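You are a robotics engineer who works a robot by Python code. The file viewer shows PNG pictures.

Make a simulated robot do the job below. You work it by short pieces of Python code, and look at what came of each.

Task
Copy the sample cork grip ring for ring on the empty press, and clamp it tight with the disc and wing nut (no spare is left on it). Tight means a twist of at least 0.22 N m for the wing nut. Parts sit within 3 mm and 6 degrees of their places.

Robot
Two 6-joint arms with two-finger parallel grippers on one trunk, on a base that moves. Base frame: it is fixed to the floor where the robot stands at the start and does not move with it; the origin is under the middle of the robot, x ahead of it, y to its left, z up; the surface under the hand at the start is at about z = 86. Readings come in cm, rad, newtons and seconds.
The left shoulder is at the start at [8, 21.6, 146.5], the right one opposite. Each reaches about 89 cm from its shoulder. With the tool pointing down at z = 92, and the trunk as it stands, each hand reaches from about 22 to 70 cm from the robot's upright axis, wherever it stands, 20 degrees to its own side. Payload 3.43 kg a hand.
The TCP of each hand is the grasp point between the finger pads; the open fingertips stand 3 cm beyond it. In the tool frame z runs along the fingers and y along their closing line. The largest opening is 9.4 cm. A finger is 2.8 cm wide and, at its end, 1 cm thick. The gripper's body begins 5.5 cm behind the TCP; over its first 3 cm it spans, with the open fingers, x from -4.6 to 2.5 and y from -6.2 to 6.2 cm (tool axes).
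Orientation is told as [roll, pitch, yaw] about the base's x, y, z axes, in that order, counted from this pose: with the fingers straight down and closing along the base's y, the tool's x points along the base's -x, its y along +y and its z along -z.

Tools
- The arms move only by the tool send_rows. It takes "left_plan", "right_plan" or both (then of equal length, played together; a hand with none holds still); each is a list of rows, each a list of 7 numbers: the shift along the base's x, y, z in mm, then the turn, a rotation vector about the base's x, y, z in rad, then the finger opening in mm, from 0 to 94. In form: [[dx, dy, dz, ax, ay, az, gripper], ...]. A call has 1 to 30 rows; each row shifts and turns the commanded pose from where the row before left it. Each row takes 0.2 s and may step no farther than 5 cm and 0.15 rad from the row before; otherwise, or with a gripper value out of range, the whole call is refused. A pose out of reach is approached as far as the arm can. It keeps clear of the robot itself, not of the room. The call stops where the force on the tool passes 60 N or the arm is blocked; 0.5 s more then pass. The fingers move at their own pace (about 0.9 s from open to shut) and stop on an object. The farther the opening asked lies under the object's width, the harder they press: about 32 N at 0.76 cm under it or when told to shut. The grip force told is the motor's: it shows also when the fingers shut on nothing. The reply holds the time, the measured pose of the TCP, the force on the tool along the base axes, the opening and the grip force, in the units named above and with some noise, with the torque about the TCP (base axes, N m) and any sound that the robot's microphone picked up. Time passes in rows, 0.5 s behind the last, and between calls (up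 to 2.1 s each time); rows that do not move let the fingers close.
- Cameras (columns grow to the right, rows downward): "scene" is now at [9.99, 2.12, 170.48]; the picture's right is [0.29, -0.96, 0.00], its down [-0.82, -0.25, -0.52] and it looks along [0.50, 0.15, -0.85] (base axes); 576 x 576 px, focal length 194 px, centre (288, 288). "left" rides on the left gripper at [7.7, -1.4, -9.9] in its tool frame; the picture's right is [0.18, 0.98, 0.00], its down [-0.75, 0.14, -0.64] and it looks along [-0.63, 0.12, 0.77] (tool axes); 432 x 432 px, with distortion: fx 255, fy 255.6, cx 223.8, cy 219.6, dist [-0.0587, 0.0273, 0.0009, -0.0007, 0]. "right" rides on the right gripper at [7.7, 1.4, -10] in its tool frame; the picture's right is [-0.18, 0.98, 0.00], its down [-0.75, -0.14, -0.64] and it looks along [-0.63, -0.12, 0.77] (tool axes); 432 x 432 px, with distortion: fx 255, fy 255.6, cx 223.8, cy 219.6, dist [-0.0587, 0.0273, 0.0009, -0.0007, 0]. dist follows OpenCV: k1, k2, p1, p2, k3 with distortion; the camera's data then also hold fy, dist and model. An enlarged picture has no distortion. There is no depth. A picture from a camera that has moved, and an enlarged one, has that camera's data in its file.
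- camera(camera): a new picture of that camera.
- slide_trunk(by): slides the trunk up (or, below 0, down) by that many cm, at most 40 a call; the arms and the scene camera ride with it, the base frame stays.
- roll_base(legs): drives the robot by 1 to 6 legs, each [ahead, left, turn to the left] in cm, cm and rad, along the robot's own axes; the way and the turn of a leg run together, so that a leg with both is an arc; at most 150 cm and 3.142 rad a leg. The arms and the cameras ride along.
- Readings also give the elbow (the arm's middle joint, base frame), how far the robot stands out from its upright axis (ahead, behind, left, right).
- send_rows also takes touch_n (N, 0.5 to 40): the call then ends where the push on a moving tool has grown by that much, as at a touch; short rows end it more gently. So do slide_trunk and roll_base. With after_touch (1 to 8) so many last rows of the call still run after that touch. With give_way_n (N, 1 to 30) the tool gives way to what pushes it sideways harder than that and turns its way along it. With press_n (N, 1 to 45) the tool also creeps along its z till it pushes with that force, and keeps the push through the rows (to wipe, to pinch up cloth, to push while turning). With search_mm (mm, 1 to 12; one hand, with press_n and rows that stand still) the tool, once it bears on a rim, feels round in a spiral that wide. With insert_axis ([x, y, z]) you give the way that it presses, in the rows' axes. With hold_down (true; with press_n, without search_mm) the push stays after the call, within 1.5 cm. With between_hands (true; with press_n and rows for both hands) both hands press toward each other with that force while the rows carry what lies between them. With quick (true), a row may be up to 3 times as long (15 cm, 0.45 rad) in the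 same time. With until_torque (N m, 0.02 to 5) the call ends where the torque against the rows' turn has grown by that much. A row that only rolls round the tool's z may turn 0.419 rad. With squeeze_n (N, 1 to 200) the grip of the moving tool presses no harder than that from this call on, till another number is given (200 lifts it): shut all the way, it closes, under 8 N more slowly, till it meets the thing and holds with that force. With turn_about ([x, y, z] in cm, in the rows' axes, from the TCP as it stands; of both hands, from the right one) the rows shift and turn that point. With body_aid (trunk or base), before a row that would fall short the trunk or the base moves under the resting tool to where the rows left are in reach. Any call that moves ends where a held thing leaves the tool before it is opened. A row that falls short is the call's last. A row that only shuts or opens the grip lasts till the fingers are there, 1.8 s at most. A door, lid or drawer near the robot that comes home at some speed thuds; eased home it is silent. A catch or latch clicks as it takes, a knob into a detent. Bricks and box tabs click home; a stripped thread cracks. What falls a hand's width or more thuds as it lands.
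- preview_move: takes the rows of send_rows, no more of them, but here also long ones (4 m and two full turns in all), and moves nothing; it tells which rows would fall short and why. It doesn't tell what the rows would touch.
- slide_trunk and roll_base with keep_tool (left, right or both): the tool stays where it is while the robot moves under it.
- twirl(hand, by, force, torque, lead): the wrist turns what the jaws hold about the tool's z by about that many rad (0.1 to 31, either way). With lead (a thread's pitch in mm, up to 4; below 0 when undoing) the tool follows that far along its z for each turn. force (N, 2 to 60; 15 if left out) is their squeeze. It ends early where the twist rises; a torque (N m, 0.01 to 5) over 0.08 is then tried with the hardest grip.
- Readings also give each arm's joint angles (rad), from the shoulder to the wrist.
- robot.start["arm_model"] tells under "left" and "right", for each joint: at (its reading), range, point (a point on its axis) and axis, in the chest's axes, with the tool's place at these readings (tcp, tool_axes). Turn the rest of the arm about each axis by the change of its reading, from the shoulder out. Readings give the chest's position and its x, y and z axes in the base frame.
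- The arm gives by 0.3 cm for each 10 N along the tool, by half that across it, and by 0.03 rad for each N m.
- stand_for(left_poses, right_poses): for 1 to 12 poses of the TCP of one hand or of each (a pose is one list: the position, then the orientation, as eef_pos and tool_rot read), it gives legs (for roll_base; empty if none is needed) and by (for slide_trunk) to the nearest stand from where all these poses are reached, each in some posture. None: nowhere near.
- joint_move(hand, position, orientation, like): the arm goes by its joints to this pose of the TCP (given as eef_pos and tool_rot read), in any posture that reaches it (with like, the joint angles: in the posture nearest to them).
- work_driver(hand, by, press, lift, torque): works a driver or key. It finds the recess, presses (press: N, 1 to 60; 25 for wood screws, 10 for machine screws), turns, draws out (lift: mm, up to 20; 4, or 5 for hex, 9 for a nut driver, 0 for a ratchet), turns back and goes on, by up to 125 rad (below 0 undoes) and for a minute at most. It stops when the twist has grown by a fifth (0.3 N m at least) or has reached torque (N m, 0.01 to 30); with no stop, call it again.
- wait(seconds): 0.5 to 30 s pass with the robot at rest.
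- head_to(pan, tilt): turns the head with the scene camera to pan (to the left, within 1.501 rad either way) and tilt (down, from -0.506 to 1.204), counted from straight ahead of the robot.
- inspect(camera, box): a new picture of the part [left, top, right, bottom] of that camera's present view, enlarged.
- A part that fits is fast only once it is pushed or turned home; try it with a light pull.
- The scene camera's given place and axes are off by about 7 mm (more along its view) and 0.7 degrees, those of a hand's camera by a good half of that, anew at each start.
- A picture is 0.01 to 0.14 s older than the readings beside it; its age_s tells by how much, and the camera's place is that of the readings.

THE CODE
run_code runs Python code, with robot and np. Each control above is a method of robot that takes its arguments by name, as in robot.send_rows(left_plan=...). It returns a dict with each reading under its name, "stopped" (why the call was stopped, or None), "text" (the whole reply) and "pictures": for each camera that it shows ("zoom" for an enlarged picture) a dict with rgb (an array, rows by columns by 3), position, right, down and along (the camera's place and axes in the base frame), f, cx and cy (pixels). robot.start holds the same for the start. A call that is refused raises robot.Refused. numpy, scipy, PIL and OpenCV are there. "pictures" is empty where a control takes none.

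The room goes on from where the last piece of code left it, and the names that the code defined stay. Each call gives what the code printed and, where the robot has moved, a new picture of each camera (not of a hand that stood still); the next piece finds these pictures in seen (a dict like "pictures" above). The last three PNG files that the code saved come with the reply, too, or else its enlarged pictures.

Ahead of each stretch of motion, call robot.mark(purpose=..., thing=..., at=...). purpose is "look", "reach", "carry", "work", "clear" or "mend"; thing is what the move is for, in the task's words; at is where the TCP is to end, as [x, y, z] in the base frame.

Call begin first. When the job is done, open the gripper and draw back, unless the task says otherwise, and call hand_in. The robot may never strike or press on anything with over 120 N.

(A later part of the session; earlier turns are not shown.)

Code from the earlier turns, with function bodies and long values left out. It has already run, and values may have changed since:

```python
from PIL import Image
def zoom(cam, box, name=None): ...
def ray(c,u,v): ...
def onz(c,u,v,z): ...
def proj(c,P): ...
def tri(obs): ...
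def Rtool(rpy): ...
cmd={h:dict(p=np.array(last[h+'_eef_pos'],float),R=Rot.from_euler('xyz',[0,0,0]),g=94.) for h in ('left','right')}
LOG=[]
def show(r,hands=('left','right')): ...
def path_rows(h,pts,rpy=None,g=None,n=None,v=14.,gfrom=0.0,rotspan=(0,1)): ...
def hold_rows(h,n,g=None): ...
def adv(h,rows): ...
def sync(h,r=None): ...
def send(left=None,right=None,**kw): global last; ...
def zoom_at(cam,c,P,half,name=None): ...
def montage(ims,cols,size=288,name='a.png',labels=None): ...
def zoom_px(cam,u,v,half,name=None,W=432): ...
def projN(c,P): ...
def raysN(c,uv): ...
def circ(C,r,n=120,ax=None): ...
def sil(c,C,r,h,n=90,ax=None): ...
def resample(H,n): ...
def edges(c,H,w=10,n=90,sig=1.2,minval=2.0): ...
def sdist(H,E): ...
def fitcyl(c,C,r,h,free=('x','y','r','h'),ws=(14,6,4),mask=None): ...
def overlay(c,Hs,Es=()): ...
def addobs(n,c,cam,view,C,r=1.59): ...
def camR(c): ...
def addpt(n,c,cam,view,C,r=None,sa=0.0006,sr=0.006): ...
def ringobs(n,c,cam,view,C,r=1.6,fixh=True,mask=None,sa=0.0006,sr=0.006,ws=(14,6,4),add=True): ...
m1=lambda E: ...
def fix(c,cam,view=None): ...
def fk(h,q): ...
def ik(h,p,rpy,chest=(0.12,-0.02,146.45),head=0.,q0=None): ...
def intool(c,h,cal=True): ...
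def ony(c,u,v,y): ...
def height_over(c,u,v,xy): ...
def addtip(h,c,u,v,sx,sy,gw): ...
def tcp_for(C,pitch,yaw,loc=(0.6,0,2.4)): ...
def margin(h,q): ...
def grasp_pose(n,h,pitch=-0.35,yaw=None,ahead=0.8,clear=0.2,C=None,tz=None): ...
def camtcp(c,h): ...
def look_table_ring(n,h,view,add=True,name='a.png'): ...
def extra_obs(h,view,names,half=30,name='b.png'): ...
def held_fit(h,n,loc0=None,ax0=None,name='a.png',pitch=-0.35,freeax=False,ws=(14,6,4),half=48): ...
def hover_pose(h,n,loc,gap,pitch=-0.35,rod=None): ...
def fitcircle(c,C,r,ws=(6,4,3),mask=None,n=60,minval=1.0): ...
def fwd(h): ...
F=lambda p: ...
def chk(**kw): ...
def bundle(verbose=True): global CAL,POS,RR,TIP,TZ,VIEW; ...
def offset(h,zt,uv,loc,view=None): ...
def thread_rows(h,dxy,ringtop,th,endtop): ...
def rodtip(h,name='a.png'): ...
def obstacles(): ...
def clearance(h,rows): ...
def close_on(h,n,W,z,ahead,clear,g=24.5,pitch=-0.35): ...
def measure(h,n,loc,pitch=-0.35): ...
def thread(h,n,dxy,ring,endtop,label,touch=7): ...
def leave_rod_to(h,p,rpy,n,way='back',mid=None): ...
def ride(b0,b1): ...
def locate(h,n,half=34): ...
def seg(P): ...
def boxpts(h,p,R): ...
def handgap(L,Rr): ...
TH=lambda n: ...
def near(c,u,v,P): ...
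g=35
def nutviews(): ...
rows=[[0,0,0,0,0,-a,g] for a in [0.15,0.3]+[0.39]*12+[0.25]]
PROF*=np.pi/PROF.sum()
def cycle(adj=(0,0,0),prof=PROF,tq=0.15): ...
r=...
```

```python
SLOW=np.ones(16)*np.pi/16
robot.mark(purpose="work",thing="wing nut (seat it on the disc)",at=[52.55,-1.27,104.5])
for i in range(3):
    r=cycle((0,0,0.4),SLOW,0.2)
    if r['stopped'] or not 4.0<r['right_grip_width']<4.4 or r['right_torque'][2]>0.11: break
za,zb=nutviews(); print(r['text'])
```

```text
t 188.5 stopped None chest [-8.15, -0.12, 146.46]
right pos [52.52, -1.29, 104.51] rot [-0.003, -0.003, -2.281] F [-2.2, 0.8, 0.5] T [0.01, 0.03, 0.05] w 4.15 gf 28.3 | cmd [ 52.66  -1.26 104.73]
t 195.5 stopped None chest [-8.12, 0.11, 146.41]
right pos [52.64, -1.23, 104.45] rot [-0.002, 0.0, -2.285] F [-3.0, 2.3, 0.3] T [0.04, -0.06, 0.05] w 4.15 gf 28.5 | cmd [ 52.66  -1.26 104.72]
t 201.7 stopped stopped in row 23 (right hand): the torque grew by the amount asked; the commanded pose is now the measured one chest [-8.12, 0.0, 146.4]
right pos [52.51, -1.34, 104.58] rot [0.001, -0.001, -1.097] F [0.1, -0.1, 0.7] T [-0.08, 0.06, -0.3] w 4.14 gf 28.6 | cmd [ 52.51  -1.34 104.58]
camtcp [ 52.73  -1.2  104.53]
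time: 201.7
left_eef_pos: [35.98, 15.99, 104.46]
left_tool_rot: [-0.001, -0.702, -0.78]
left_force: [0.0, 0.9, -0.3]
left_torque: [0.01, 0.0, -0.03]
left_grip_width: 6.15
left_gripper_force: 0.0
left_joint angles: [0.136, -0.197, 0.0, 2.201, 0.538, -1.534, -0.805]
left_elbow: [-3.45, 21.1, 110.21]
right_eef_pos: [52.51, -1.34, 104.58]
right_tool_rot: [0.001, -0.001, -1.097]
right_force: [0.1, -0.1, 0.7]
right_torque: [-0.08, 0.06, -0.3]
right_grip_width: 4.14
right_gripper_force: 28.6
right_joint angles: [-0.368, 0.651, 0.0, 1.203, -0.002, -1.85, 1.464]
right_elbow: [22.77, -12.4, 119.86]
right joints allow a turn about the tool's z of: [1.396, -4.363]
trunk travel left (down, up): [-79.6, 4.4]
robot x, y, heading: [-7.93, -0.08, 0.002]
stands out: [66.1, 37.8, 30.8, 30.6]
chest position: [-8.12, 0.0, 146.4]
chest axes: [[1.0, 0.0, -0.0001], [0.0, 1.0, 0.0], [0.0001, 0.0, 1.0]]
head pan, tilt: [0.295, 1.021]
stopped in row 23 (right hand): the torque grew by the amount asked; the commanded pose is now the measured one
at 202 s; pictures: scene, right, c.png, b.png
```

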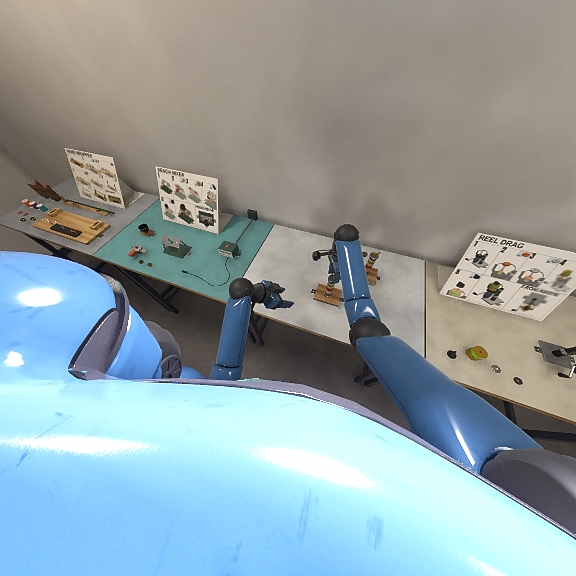

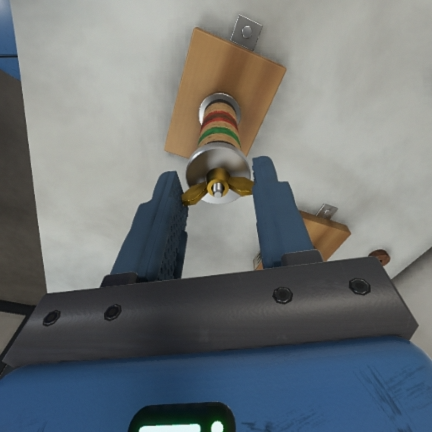

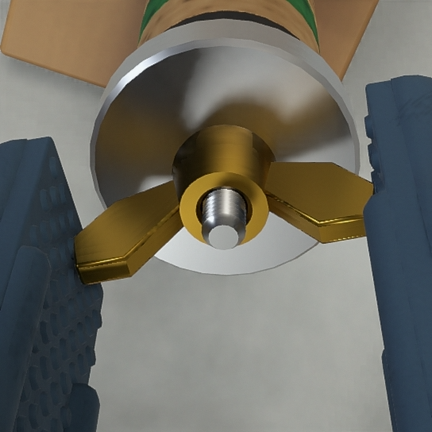

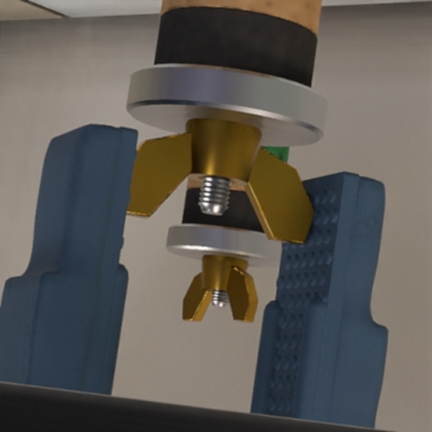

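```python
robot.mark(purpose="work",thing="wing nut (tighten)",at=[52.52,-1.3,104.55])
r=send(right=[[0,0,0,0,0,-0.012,35]]*2)
print(r['right_joint angles'])
for i in range(6):
    if r['right_torque'][2]>0.3: break
    r=send(right=[[0,0,0,0,0,-0.01,35]]*2); print(r['right_joint angles'])
za,zb=nutviews()
```

```text
t 202.2 stopped None chest [-8.14, -0.01, 146.4]
right pos [52.51, -1.34, 104.58] rot [0.001, -0.001, -1.097] F [-1.1, -0.5, 0.3] T [0.06, -0.09, 0.19] w 4.14 gf 28.3 | cmd [ 52.51  -1.34 104.58]
[-0.368, 0.651, 0.0, 1.201, -0.002, -1.85, 1.464]
t 202.8 stopped None chest [-8.13, 0.0, 146.4]
right pos [52.51, -1.33, 104.58] rot [0.002, -0.001, -1.121] F [-1.2, -1.5, 0.5] T [0.01, 0.0, 0.3] w 4.14 gf 28.4 | cmd [ 52.51  -1.34 104.58]
[-0.368, 0.651, 0.0, 1.201, -0.002, -1.85, 1.491]
t 203.3 stopped None chest [-8.13, 0.0, 146.4]
right pos [52.51, -1.34, 104.58] rot [0.002, -0.002, -1.137] F [0.0, -0.3, 0.7] T [-0.01, 0.0, 0.26] w 4.14 gf 28.7 | cmd [ 52.51  -1.34 104.58]
[-0.368, 0.651, 0.0, 1.201, -0.002, -1.85, 1.504]
t 203.9 stopped None chest [-8.13, 0.0, 146.4]
right pos [52.52, -1.34, 104.57] rot [0.002, -0.001, -1.156] F [-0.4, 0.7, 1.1] T [-0.01, 0.03, 0.27] w 4.14 gf 27.9 | cmd [ 52.51  -1.34 104.58]
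[-0.368, 0.651, 0.0, 1.199, -0.002, -1.85, 1.525]
t 204.6 stopped None chest [-8.13, 0.0, 146.4]
right pos [52.52, -1.35, 104.57] rot [0.002, -0.003, -1.181] F [-1.1, -0.4, 0.6] T [0.02, -0.01, 0.25] w 4.11 gf 27.9 | cmd [ 52.51  -1.34 104.58]
[-0.368, 0.653, 0.0, 1.199, -0.002, -1.85, 1.548]
t 205.6 stopped None chest [-8.1, 0.0, 146.4]
right pos [52.51, -1.33, 104.57] rot [-0.001, -0.004, -1.199] F [-1.9, 0.1, -0.6] T [0.05, -0.06, 0.18] w 4.13 gf 27.6 | cmd [ 52.51  -1.34 104.58]
[-0.368, 0.653, 0.0, 1.199, -0.003, -1.852, 1.567]
t 206.2 stopped None chest [-8.07, 0.01, 146.4]
right pos [52.5, -1.31, 104.58] rot [-0.003, -0.004, -1.22] F [1.7, 0.0, -2.9] T [-0.05, 0.03, 0.18] w 4.13 gf 27.7 | cmd [ 52.51  -1.34 104.58]
[-0.37, 0.651, 0.0, 1.204, -0.003, -1.855, 1.588]
camtcp [ 52.75  -1.12 104.56]
at 206 s; pictures: scene, right, c.png, b.png
```

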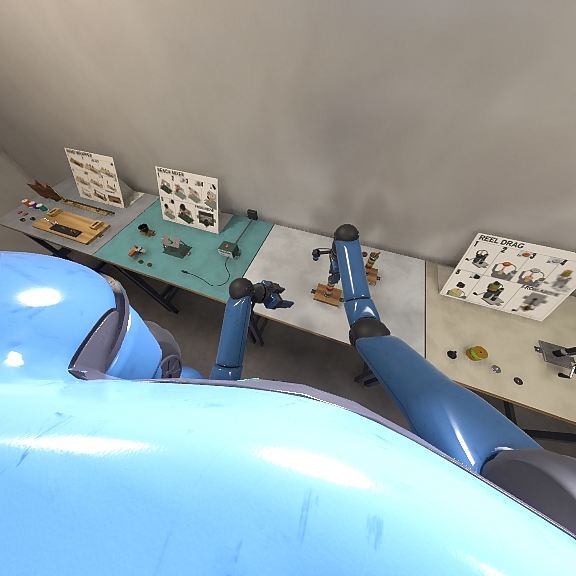

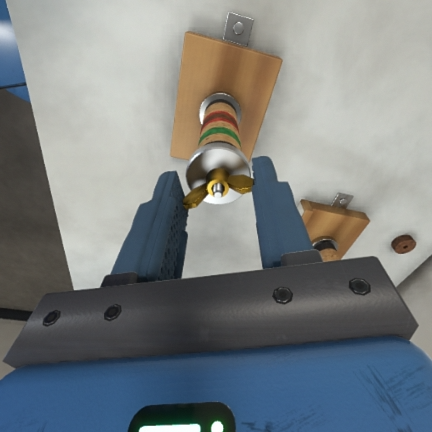

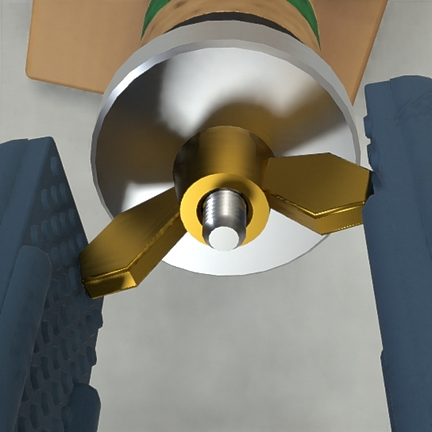

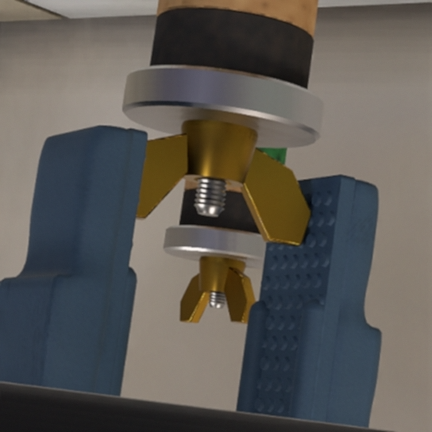

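```python
ct=intool(za,'right')
for yaw,(a,b) in ((-1.097,((104,271),(347,229))),(-1.22,((112,285),(340,221)))):
    A_=onz(ct,*a,1.7); B_=onz(ct,*b,1.7); d=Rtool([0,0,yaw])@(B_-A_); print(yaw,'in grip',np.degrees(np.arctan2((B_-A_)[0],(B_-A_)[1])),'aligned yaw',np.arctan2(d[1],d[0])-np.pi/2,(A_+B_)/2)
print([l for q in LOG[-12:] for l in q['text'].split('\n') if not any(l.startswith(s) for s in('time','left','right','trunk','robot','stands','chest','head'))])
Image.fromarray(za['rgb']).resize((864,864),Image.BICUBIC).save('a.png')
```

```text
-1.097 in grip 1.560575724735216 aligned yaw -1.0697628153766736 [-0.01 -0.    1.7 ]
-1.22 in grip 8.497395265879202 aligned yaw -1.071692474767029 [-0.07 -0.02  1.7 ]
['stopped in row 23 (right hand): the torque grew by the amount asked; the commanded pose is now the measured one']
at 206 s; pictures: a.png
```

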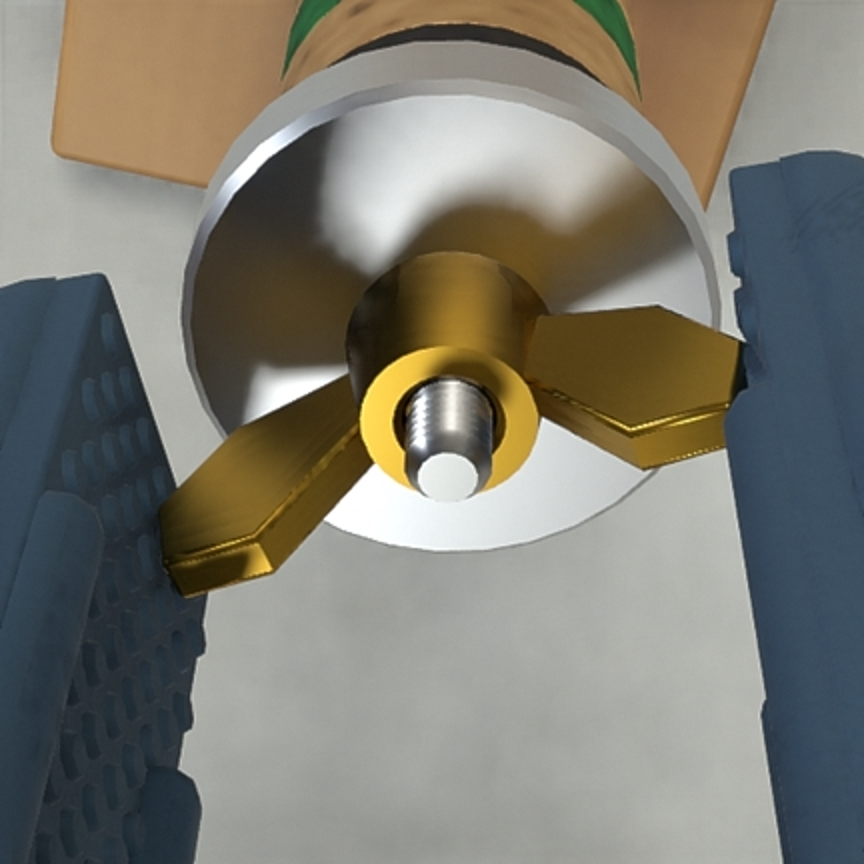

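```python
rows=[[0,0,0,0,0,0,56]]+[[0,0,0,0,0,a,56] for a in (0.15,0.34,0.39,0.33,0.15)]+[[0,0,0,0,0,0,20]]+[[0,0,0,0,0,-0.03,20]]*3+[[0,0,0,0,0,-0.02,20]]*20
robot.mark(purpose="work",thing="wing nut (final twist on its wings)",at=[52.52,-1.3,104.55])
r=send(right=rows,until_torque=0.2)
za,zb=nutviews(); print(r['text'])
```

```text
t 211.5 stopped stopped in row 19 (right hand): the torque grew by the amount asked; the commanded pose is now the measured one chest [-8.06, 0.01, 146.34]
right pos [52.57, -1.22, 104.75] rot [-0.002, -0.001, -0.095] F [-0.8, -1.3, 0.8] T [-0.03, 0.05, 0.3] w 2.27 gf 7.3 | cmd [ 52.57  -1.22 104.75]
camtcp [ 52.68  -1.17 104.72]
time: 211.5
left_eef_pos: [35.99, 15.92, 104.48]
left_tool_rot: [0.001, -0.702, -0.78]
left_force: [0.7, -0.2, -0.1]
left_torque: [0.02, -0.03, -0.02]
left_grip_width: 6.15
left_gripper_force: 0.0
left_joint angles: [0.136, -0.197, 0.0, 2.201, 0.538, -1.534, -0.805]
left_elbow: [-3.52, 21.23, 110.0]
right_eef_pos: [52.57, -1.22, 104.75]
right_tool_rot: [-0.002, -0.001, -0.095]
right_force: [-0.8, -1.3, 0.8]
right_torque: [-0.03, 0.05, 0.3]
right_grip_width: 2.27
right_gripper_force: 7.3
right_joint angles: [-0.368, 0.653, 0.0, 1.203, -0.003, -1.855, 0.463]
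right_elbow: [22.77, -12.4, 119.86]
right joints allow a turn about the tool's z of: [2.443, -3.316]
trunk travel left (down, up): [-79.6, 4.4]
robot x, y, heading: [-7.93, -0.08, 0.002]
stands out: [65.6, 37.8, 30.8, 30.6]
chest position: [-8.06, 0.01, 146.34]
chest axes: [[1.0, 0.0001, -0.0001], [-0.0001, 1.0, 0.0], [0.0001, 0.0, 1.0]]
head pan, tilt: [0.295, 1.021]
stopped in row 19 (right hand): the torque grew by the amount asked; the commanded pose is now the measured one
at 211 s; pictures: scene, right, c.png, b.png
```

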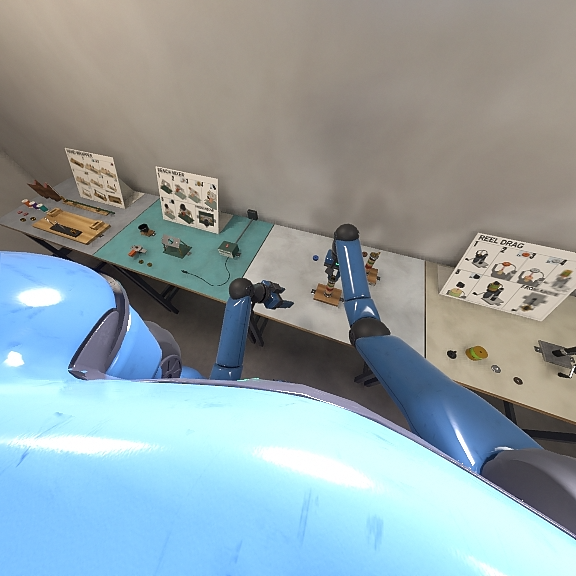

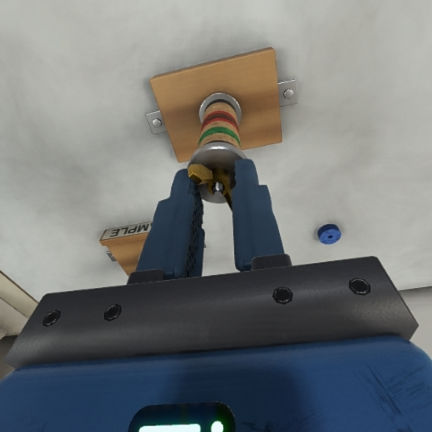

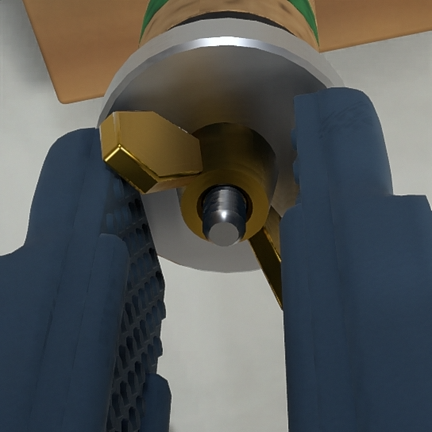

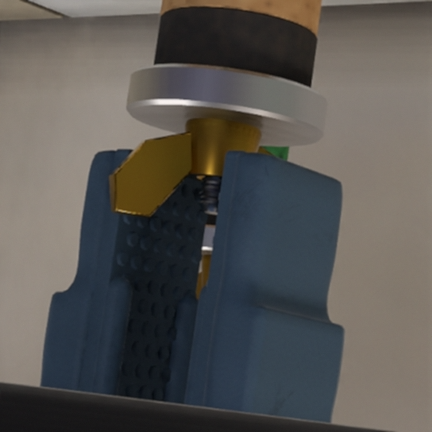

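```python
zprev=za
r=send(right=[[0,0,0,0,0,-0.015,20]]*3)
za,zb=nutviews(); print([l for l in r['text'].split('\n') if not any(l.startswith(s) for s in('time','left','right','trunk','robot','stands','chest','head'))])
```

```text
t 213.0 stopped None chest [-8.06, 0.01, 146.34]
right pos [52.59, -1.21, 104.75] rot [-0.002, -0.003, -0.124] F [0.8, 0.1, 0.2] T [-0.11, 0.18, 0.58] w 2.3 gf 13.4 | cmd [ 52.57  -1.22 104.75]
camtcp [ 52.64  -1.04 104.6 ]
[]
at 213 s; pictures: scene, c.png, b.png
```

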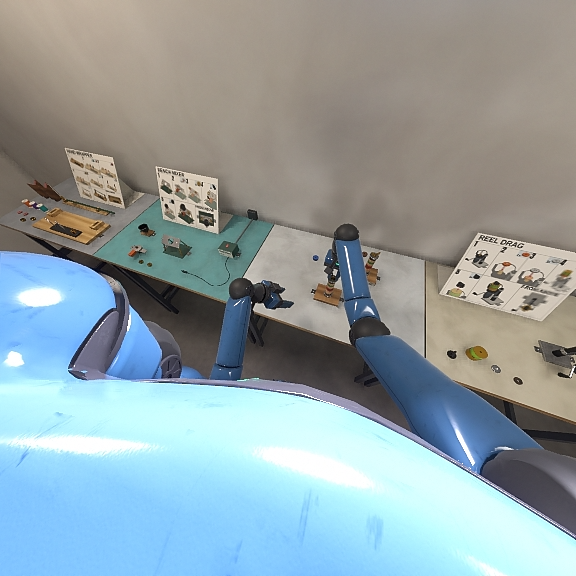

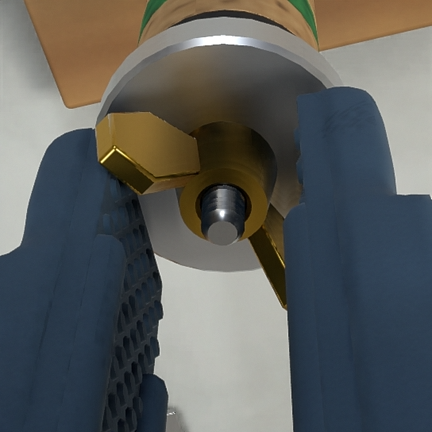

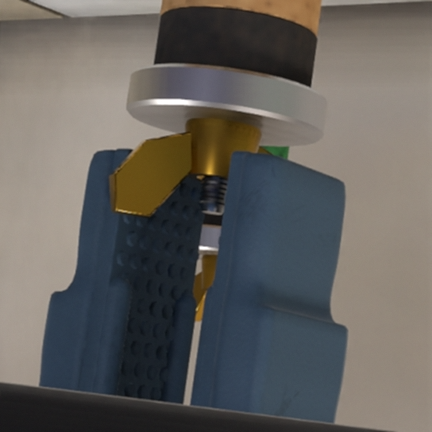

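```python
sync('right'); c0=cmd['right']['p']; cmd['right']['g']=70; tg=np.array([48,-20,107.5])
Rr=[[0,0,0,0,0,0,70]]+path_rows('right',[c0+[0,0,1.8],c0+[0,-2,3.3],tg],[0,-0.2,-0.05],n=9,rotspan=(.2,1))
chk(right=Rr); o=clearance('right',Rr); assert o.min()>1
robot.mark(purpose="clear",thing="wing nut",at=F(tg))
r=send(right=Rr)
cl=robot.camera(camera='left')['pictures']['left']; zl=zoom_at('left',fix(cl,'left'),[52.6,-1.2,96],65)
Image.fromarray(zl['rgb'][::-1,::-1]).resize((864,864),Image.BICUBIC).save('a.png')
cs=robot.camera(camera='scene')['pictures']['scene']; _=zoom_at('scene',fix(cs,'scene'),[61,-9,94],38,'b.png'); _=zoom_at('scene',fix(cs,'scene'),[61,0,86],90,'c.png')
print([(q['time'],l) for q in LOG for l in q['text'].split('\n') if not any(l.startswith(s) for s in('time','left','right','trunk','robot','stands','chest','head'))])
```

```text
preview: every row is in reach
clearance fingers [ 2.1  2.2  2.9  2.1  2.1  2.7  5.4  8.1 10.5 12.2] 
 body [ 7.3  7.6  8.7 10.1 10.5 10.6 11.4 13.1 14.9 16.1] 
 cam [ 9.6  9.9 11.  12.3 12.7 13.  14.2 16.1 18.  19.4]
t 216.2 stopped None chest [-8.07, -0.0, 146.34]
right pos [48.0, -19.86, 107.42] rot [0.008, -0.198, -0.071] F [0.6, -0.3, 0.1] T [0.0, 0.0, -0.02] w 6.98 gf 0.1 | cmd [ 48.  -20.  107.5]
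[(10.0, "stopped in row 10 (left hand): the force on the tool changed by as much as was asked; the commanded pose now lies on the row's line, as far along as the tool got"), (85.7, "stopped in row 11 (left hand): the force on the tool changed by as much as was asked; the commanded pose now lies on the row's line, as far along as the tool got"), (149.2, "stopped in row 4 (right hand): the force on the tool changed by as much as was asked; the commanded pose now lies on the row's line, as far along as the tool got"), (201.7, 'stopped in row 23 (right hand): the torque grew by the amount asked; the commanded pose is now the measured one'), (211.5, 'stopped in row 19 (right hand): the torque grew by the amount asked; the commanded pose is now the measured one')]
at 216 s; pictures: scene, right, a.png, b.png, c.png
```

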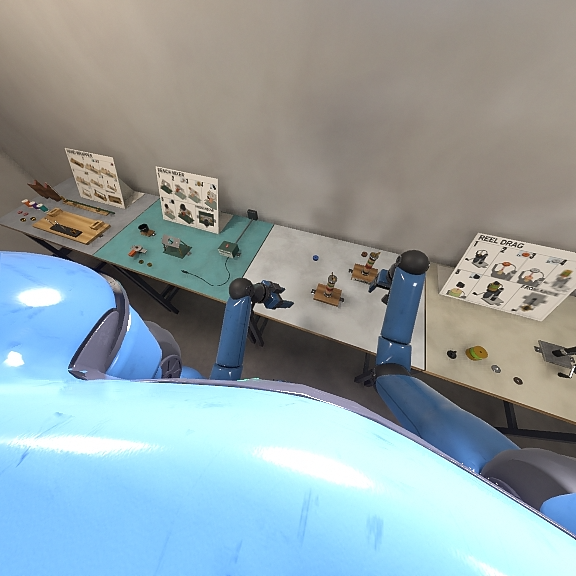

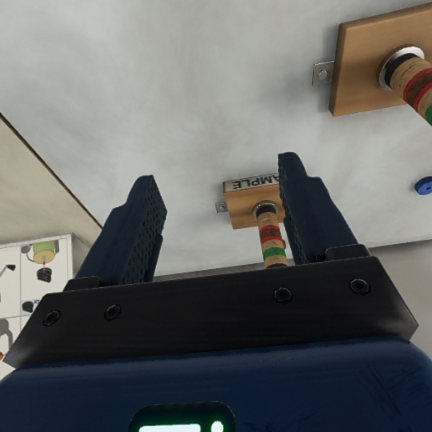

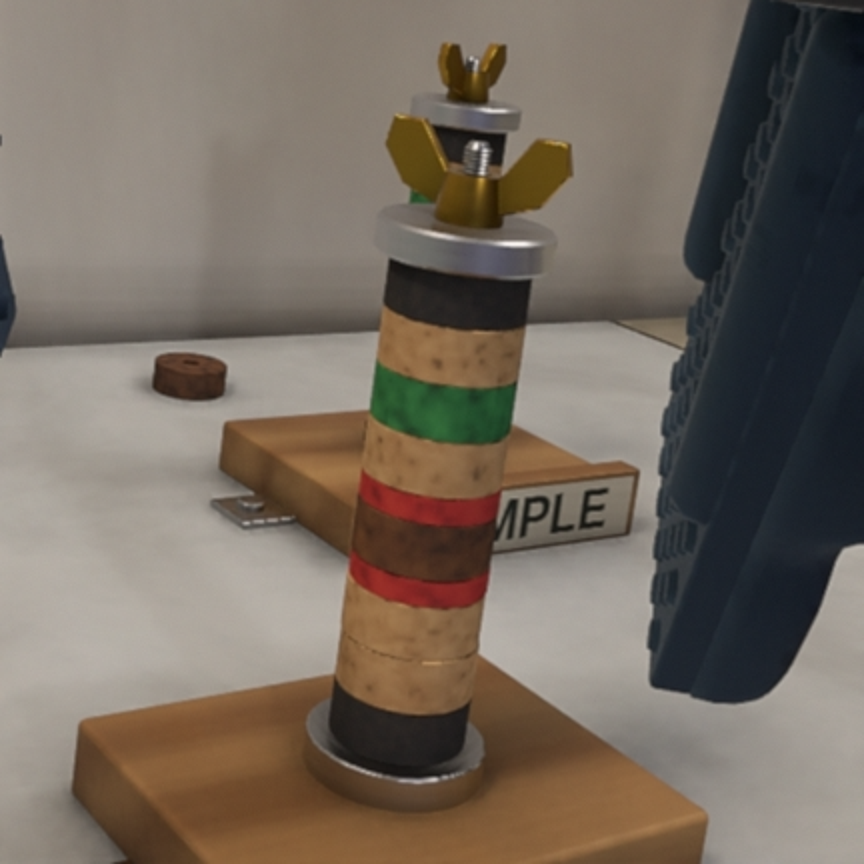

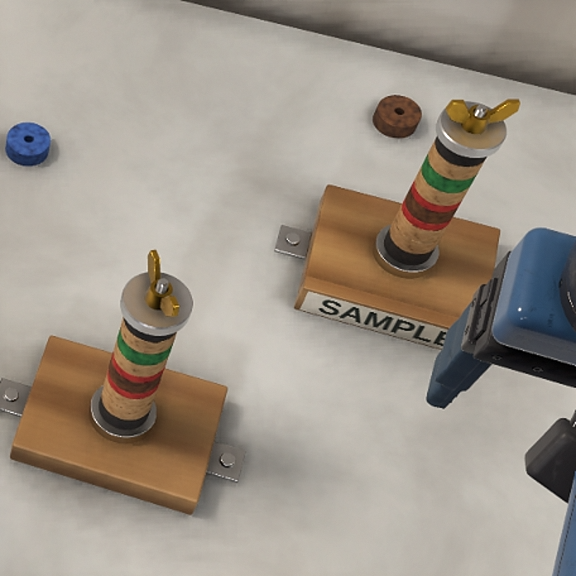

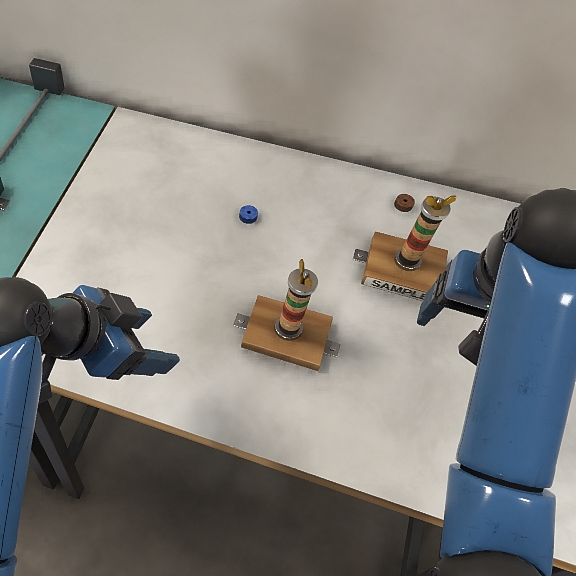

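Request:
hand_in()

```text
Handed in.
```

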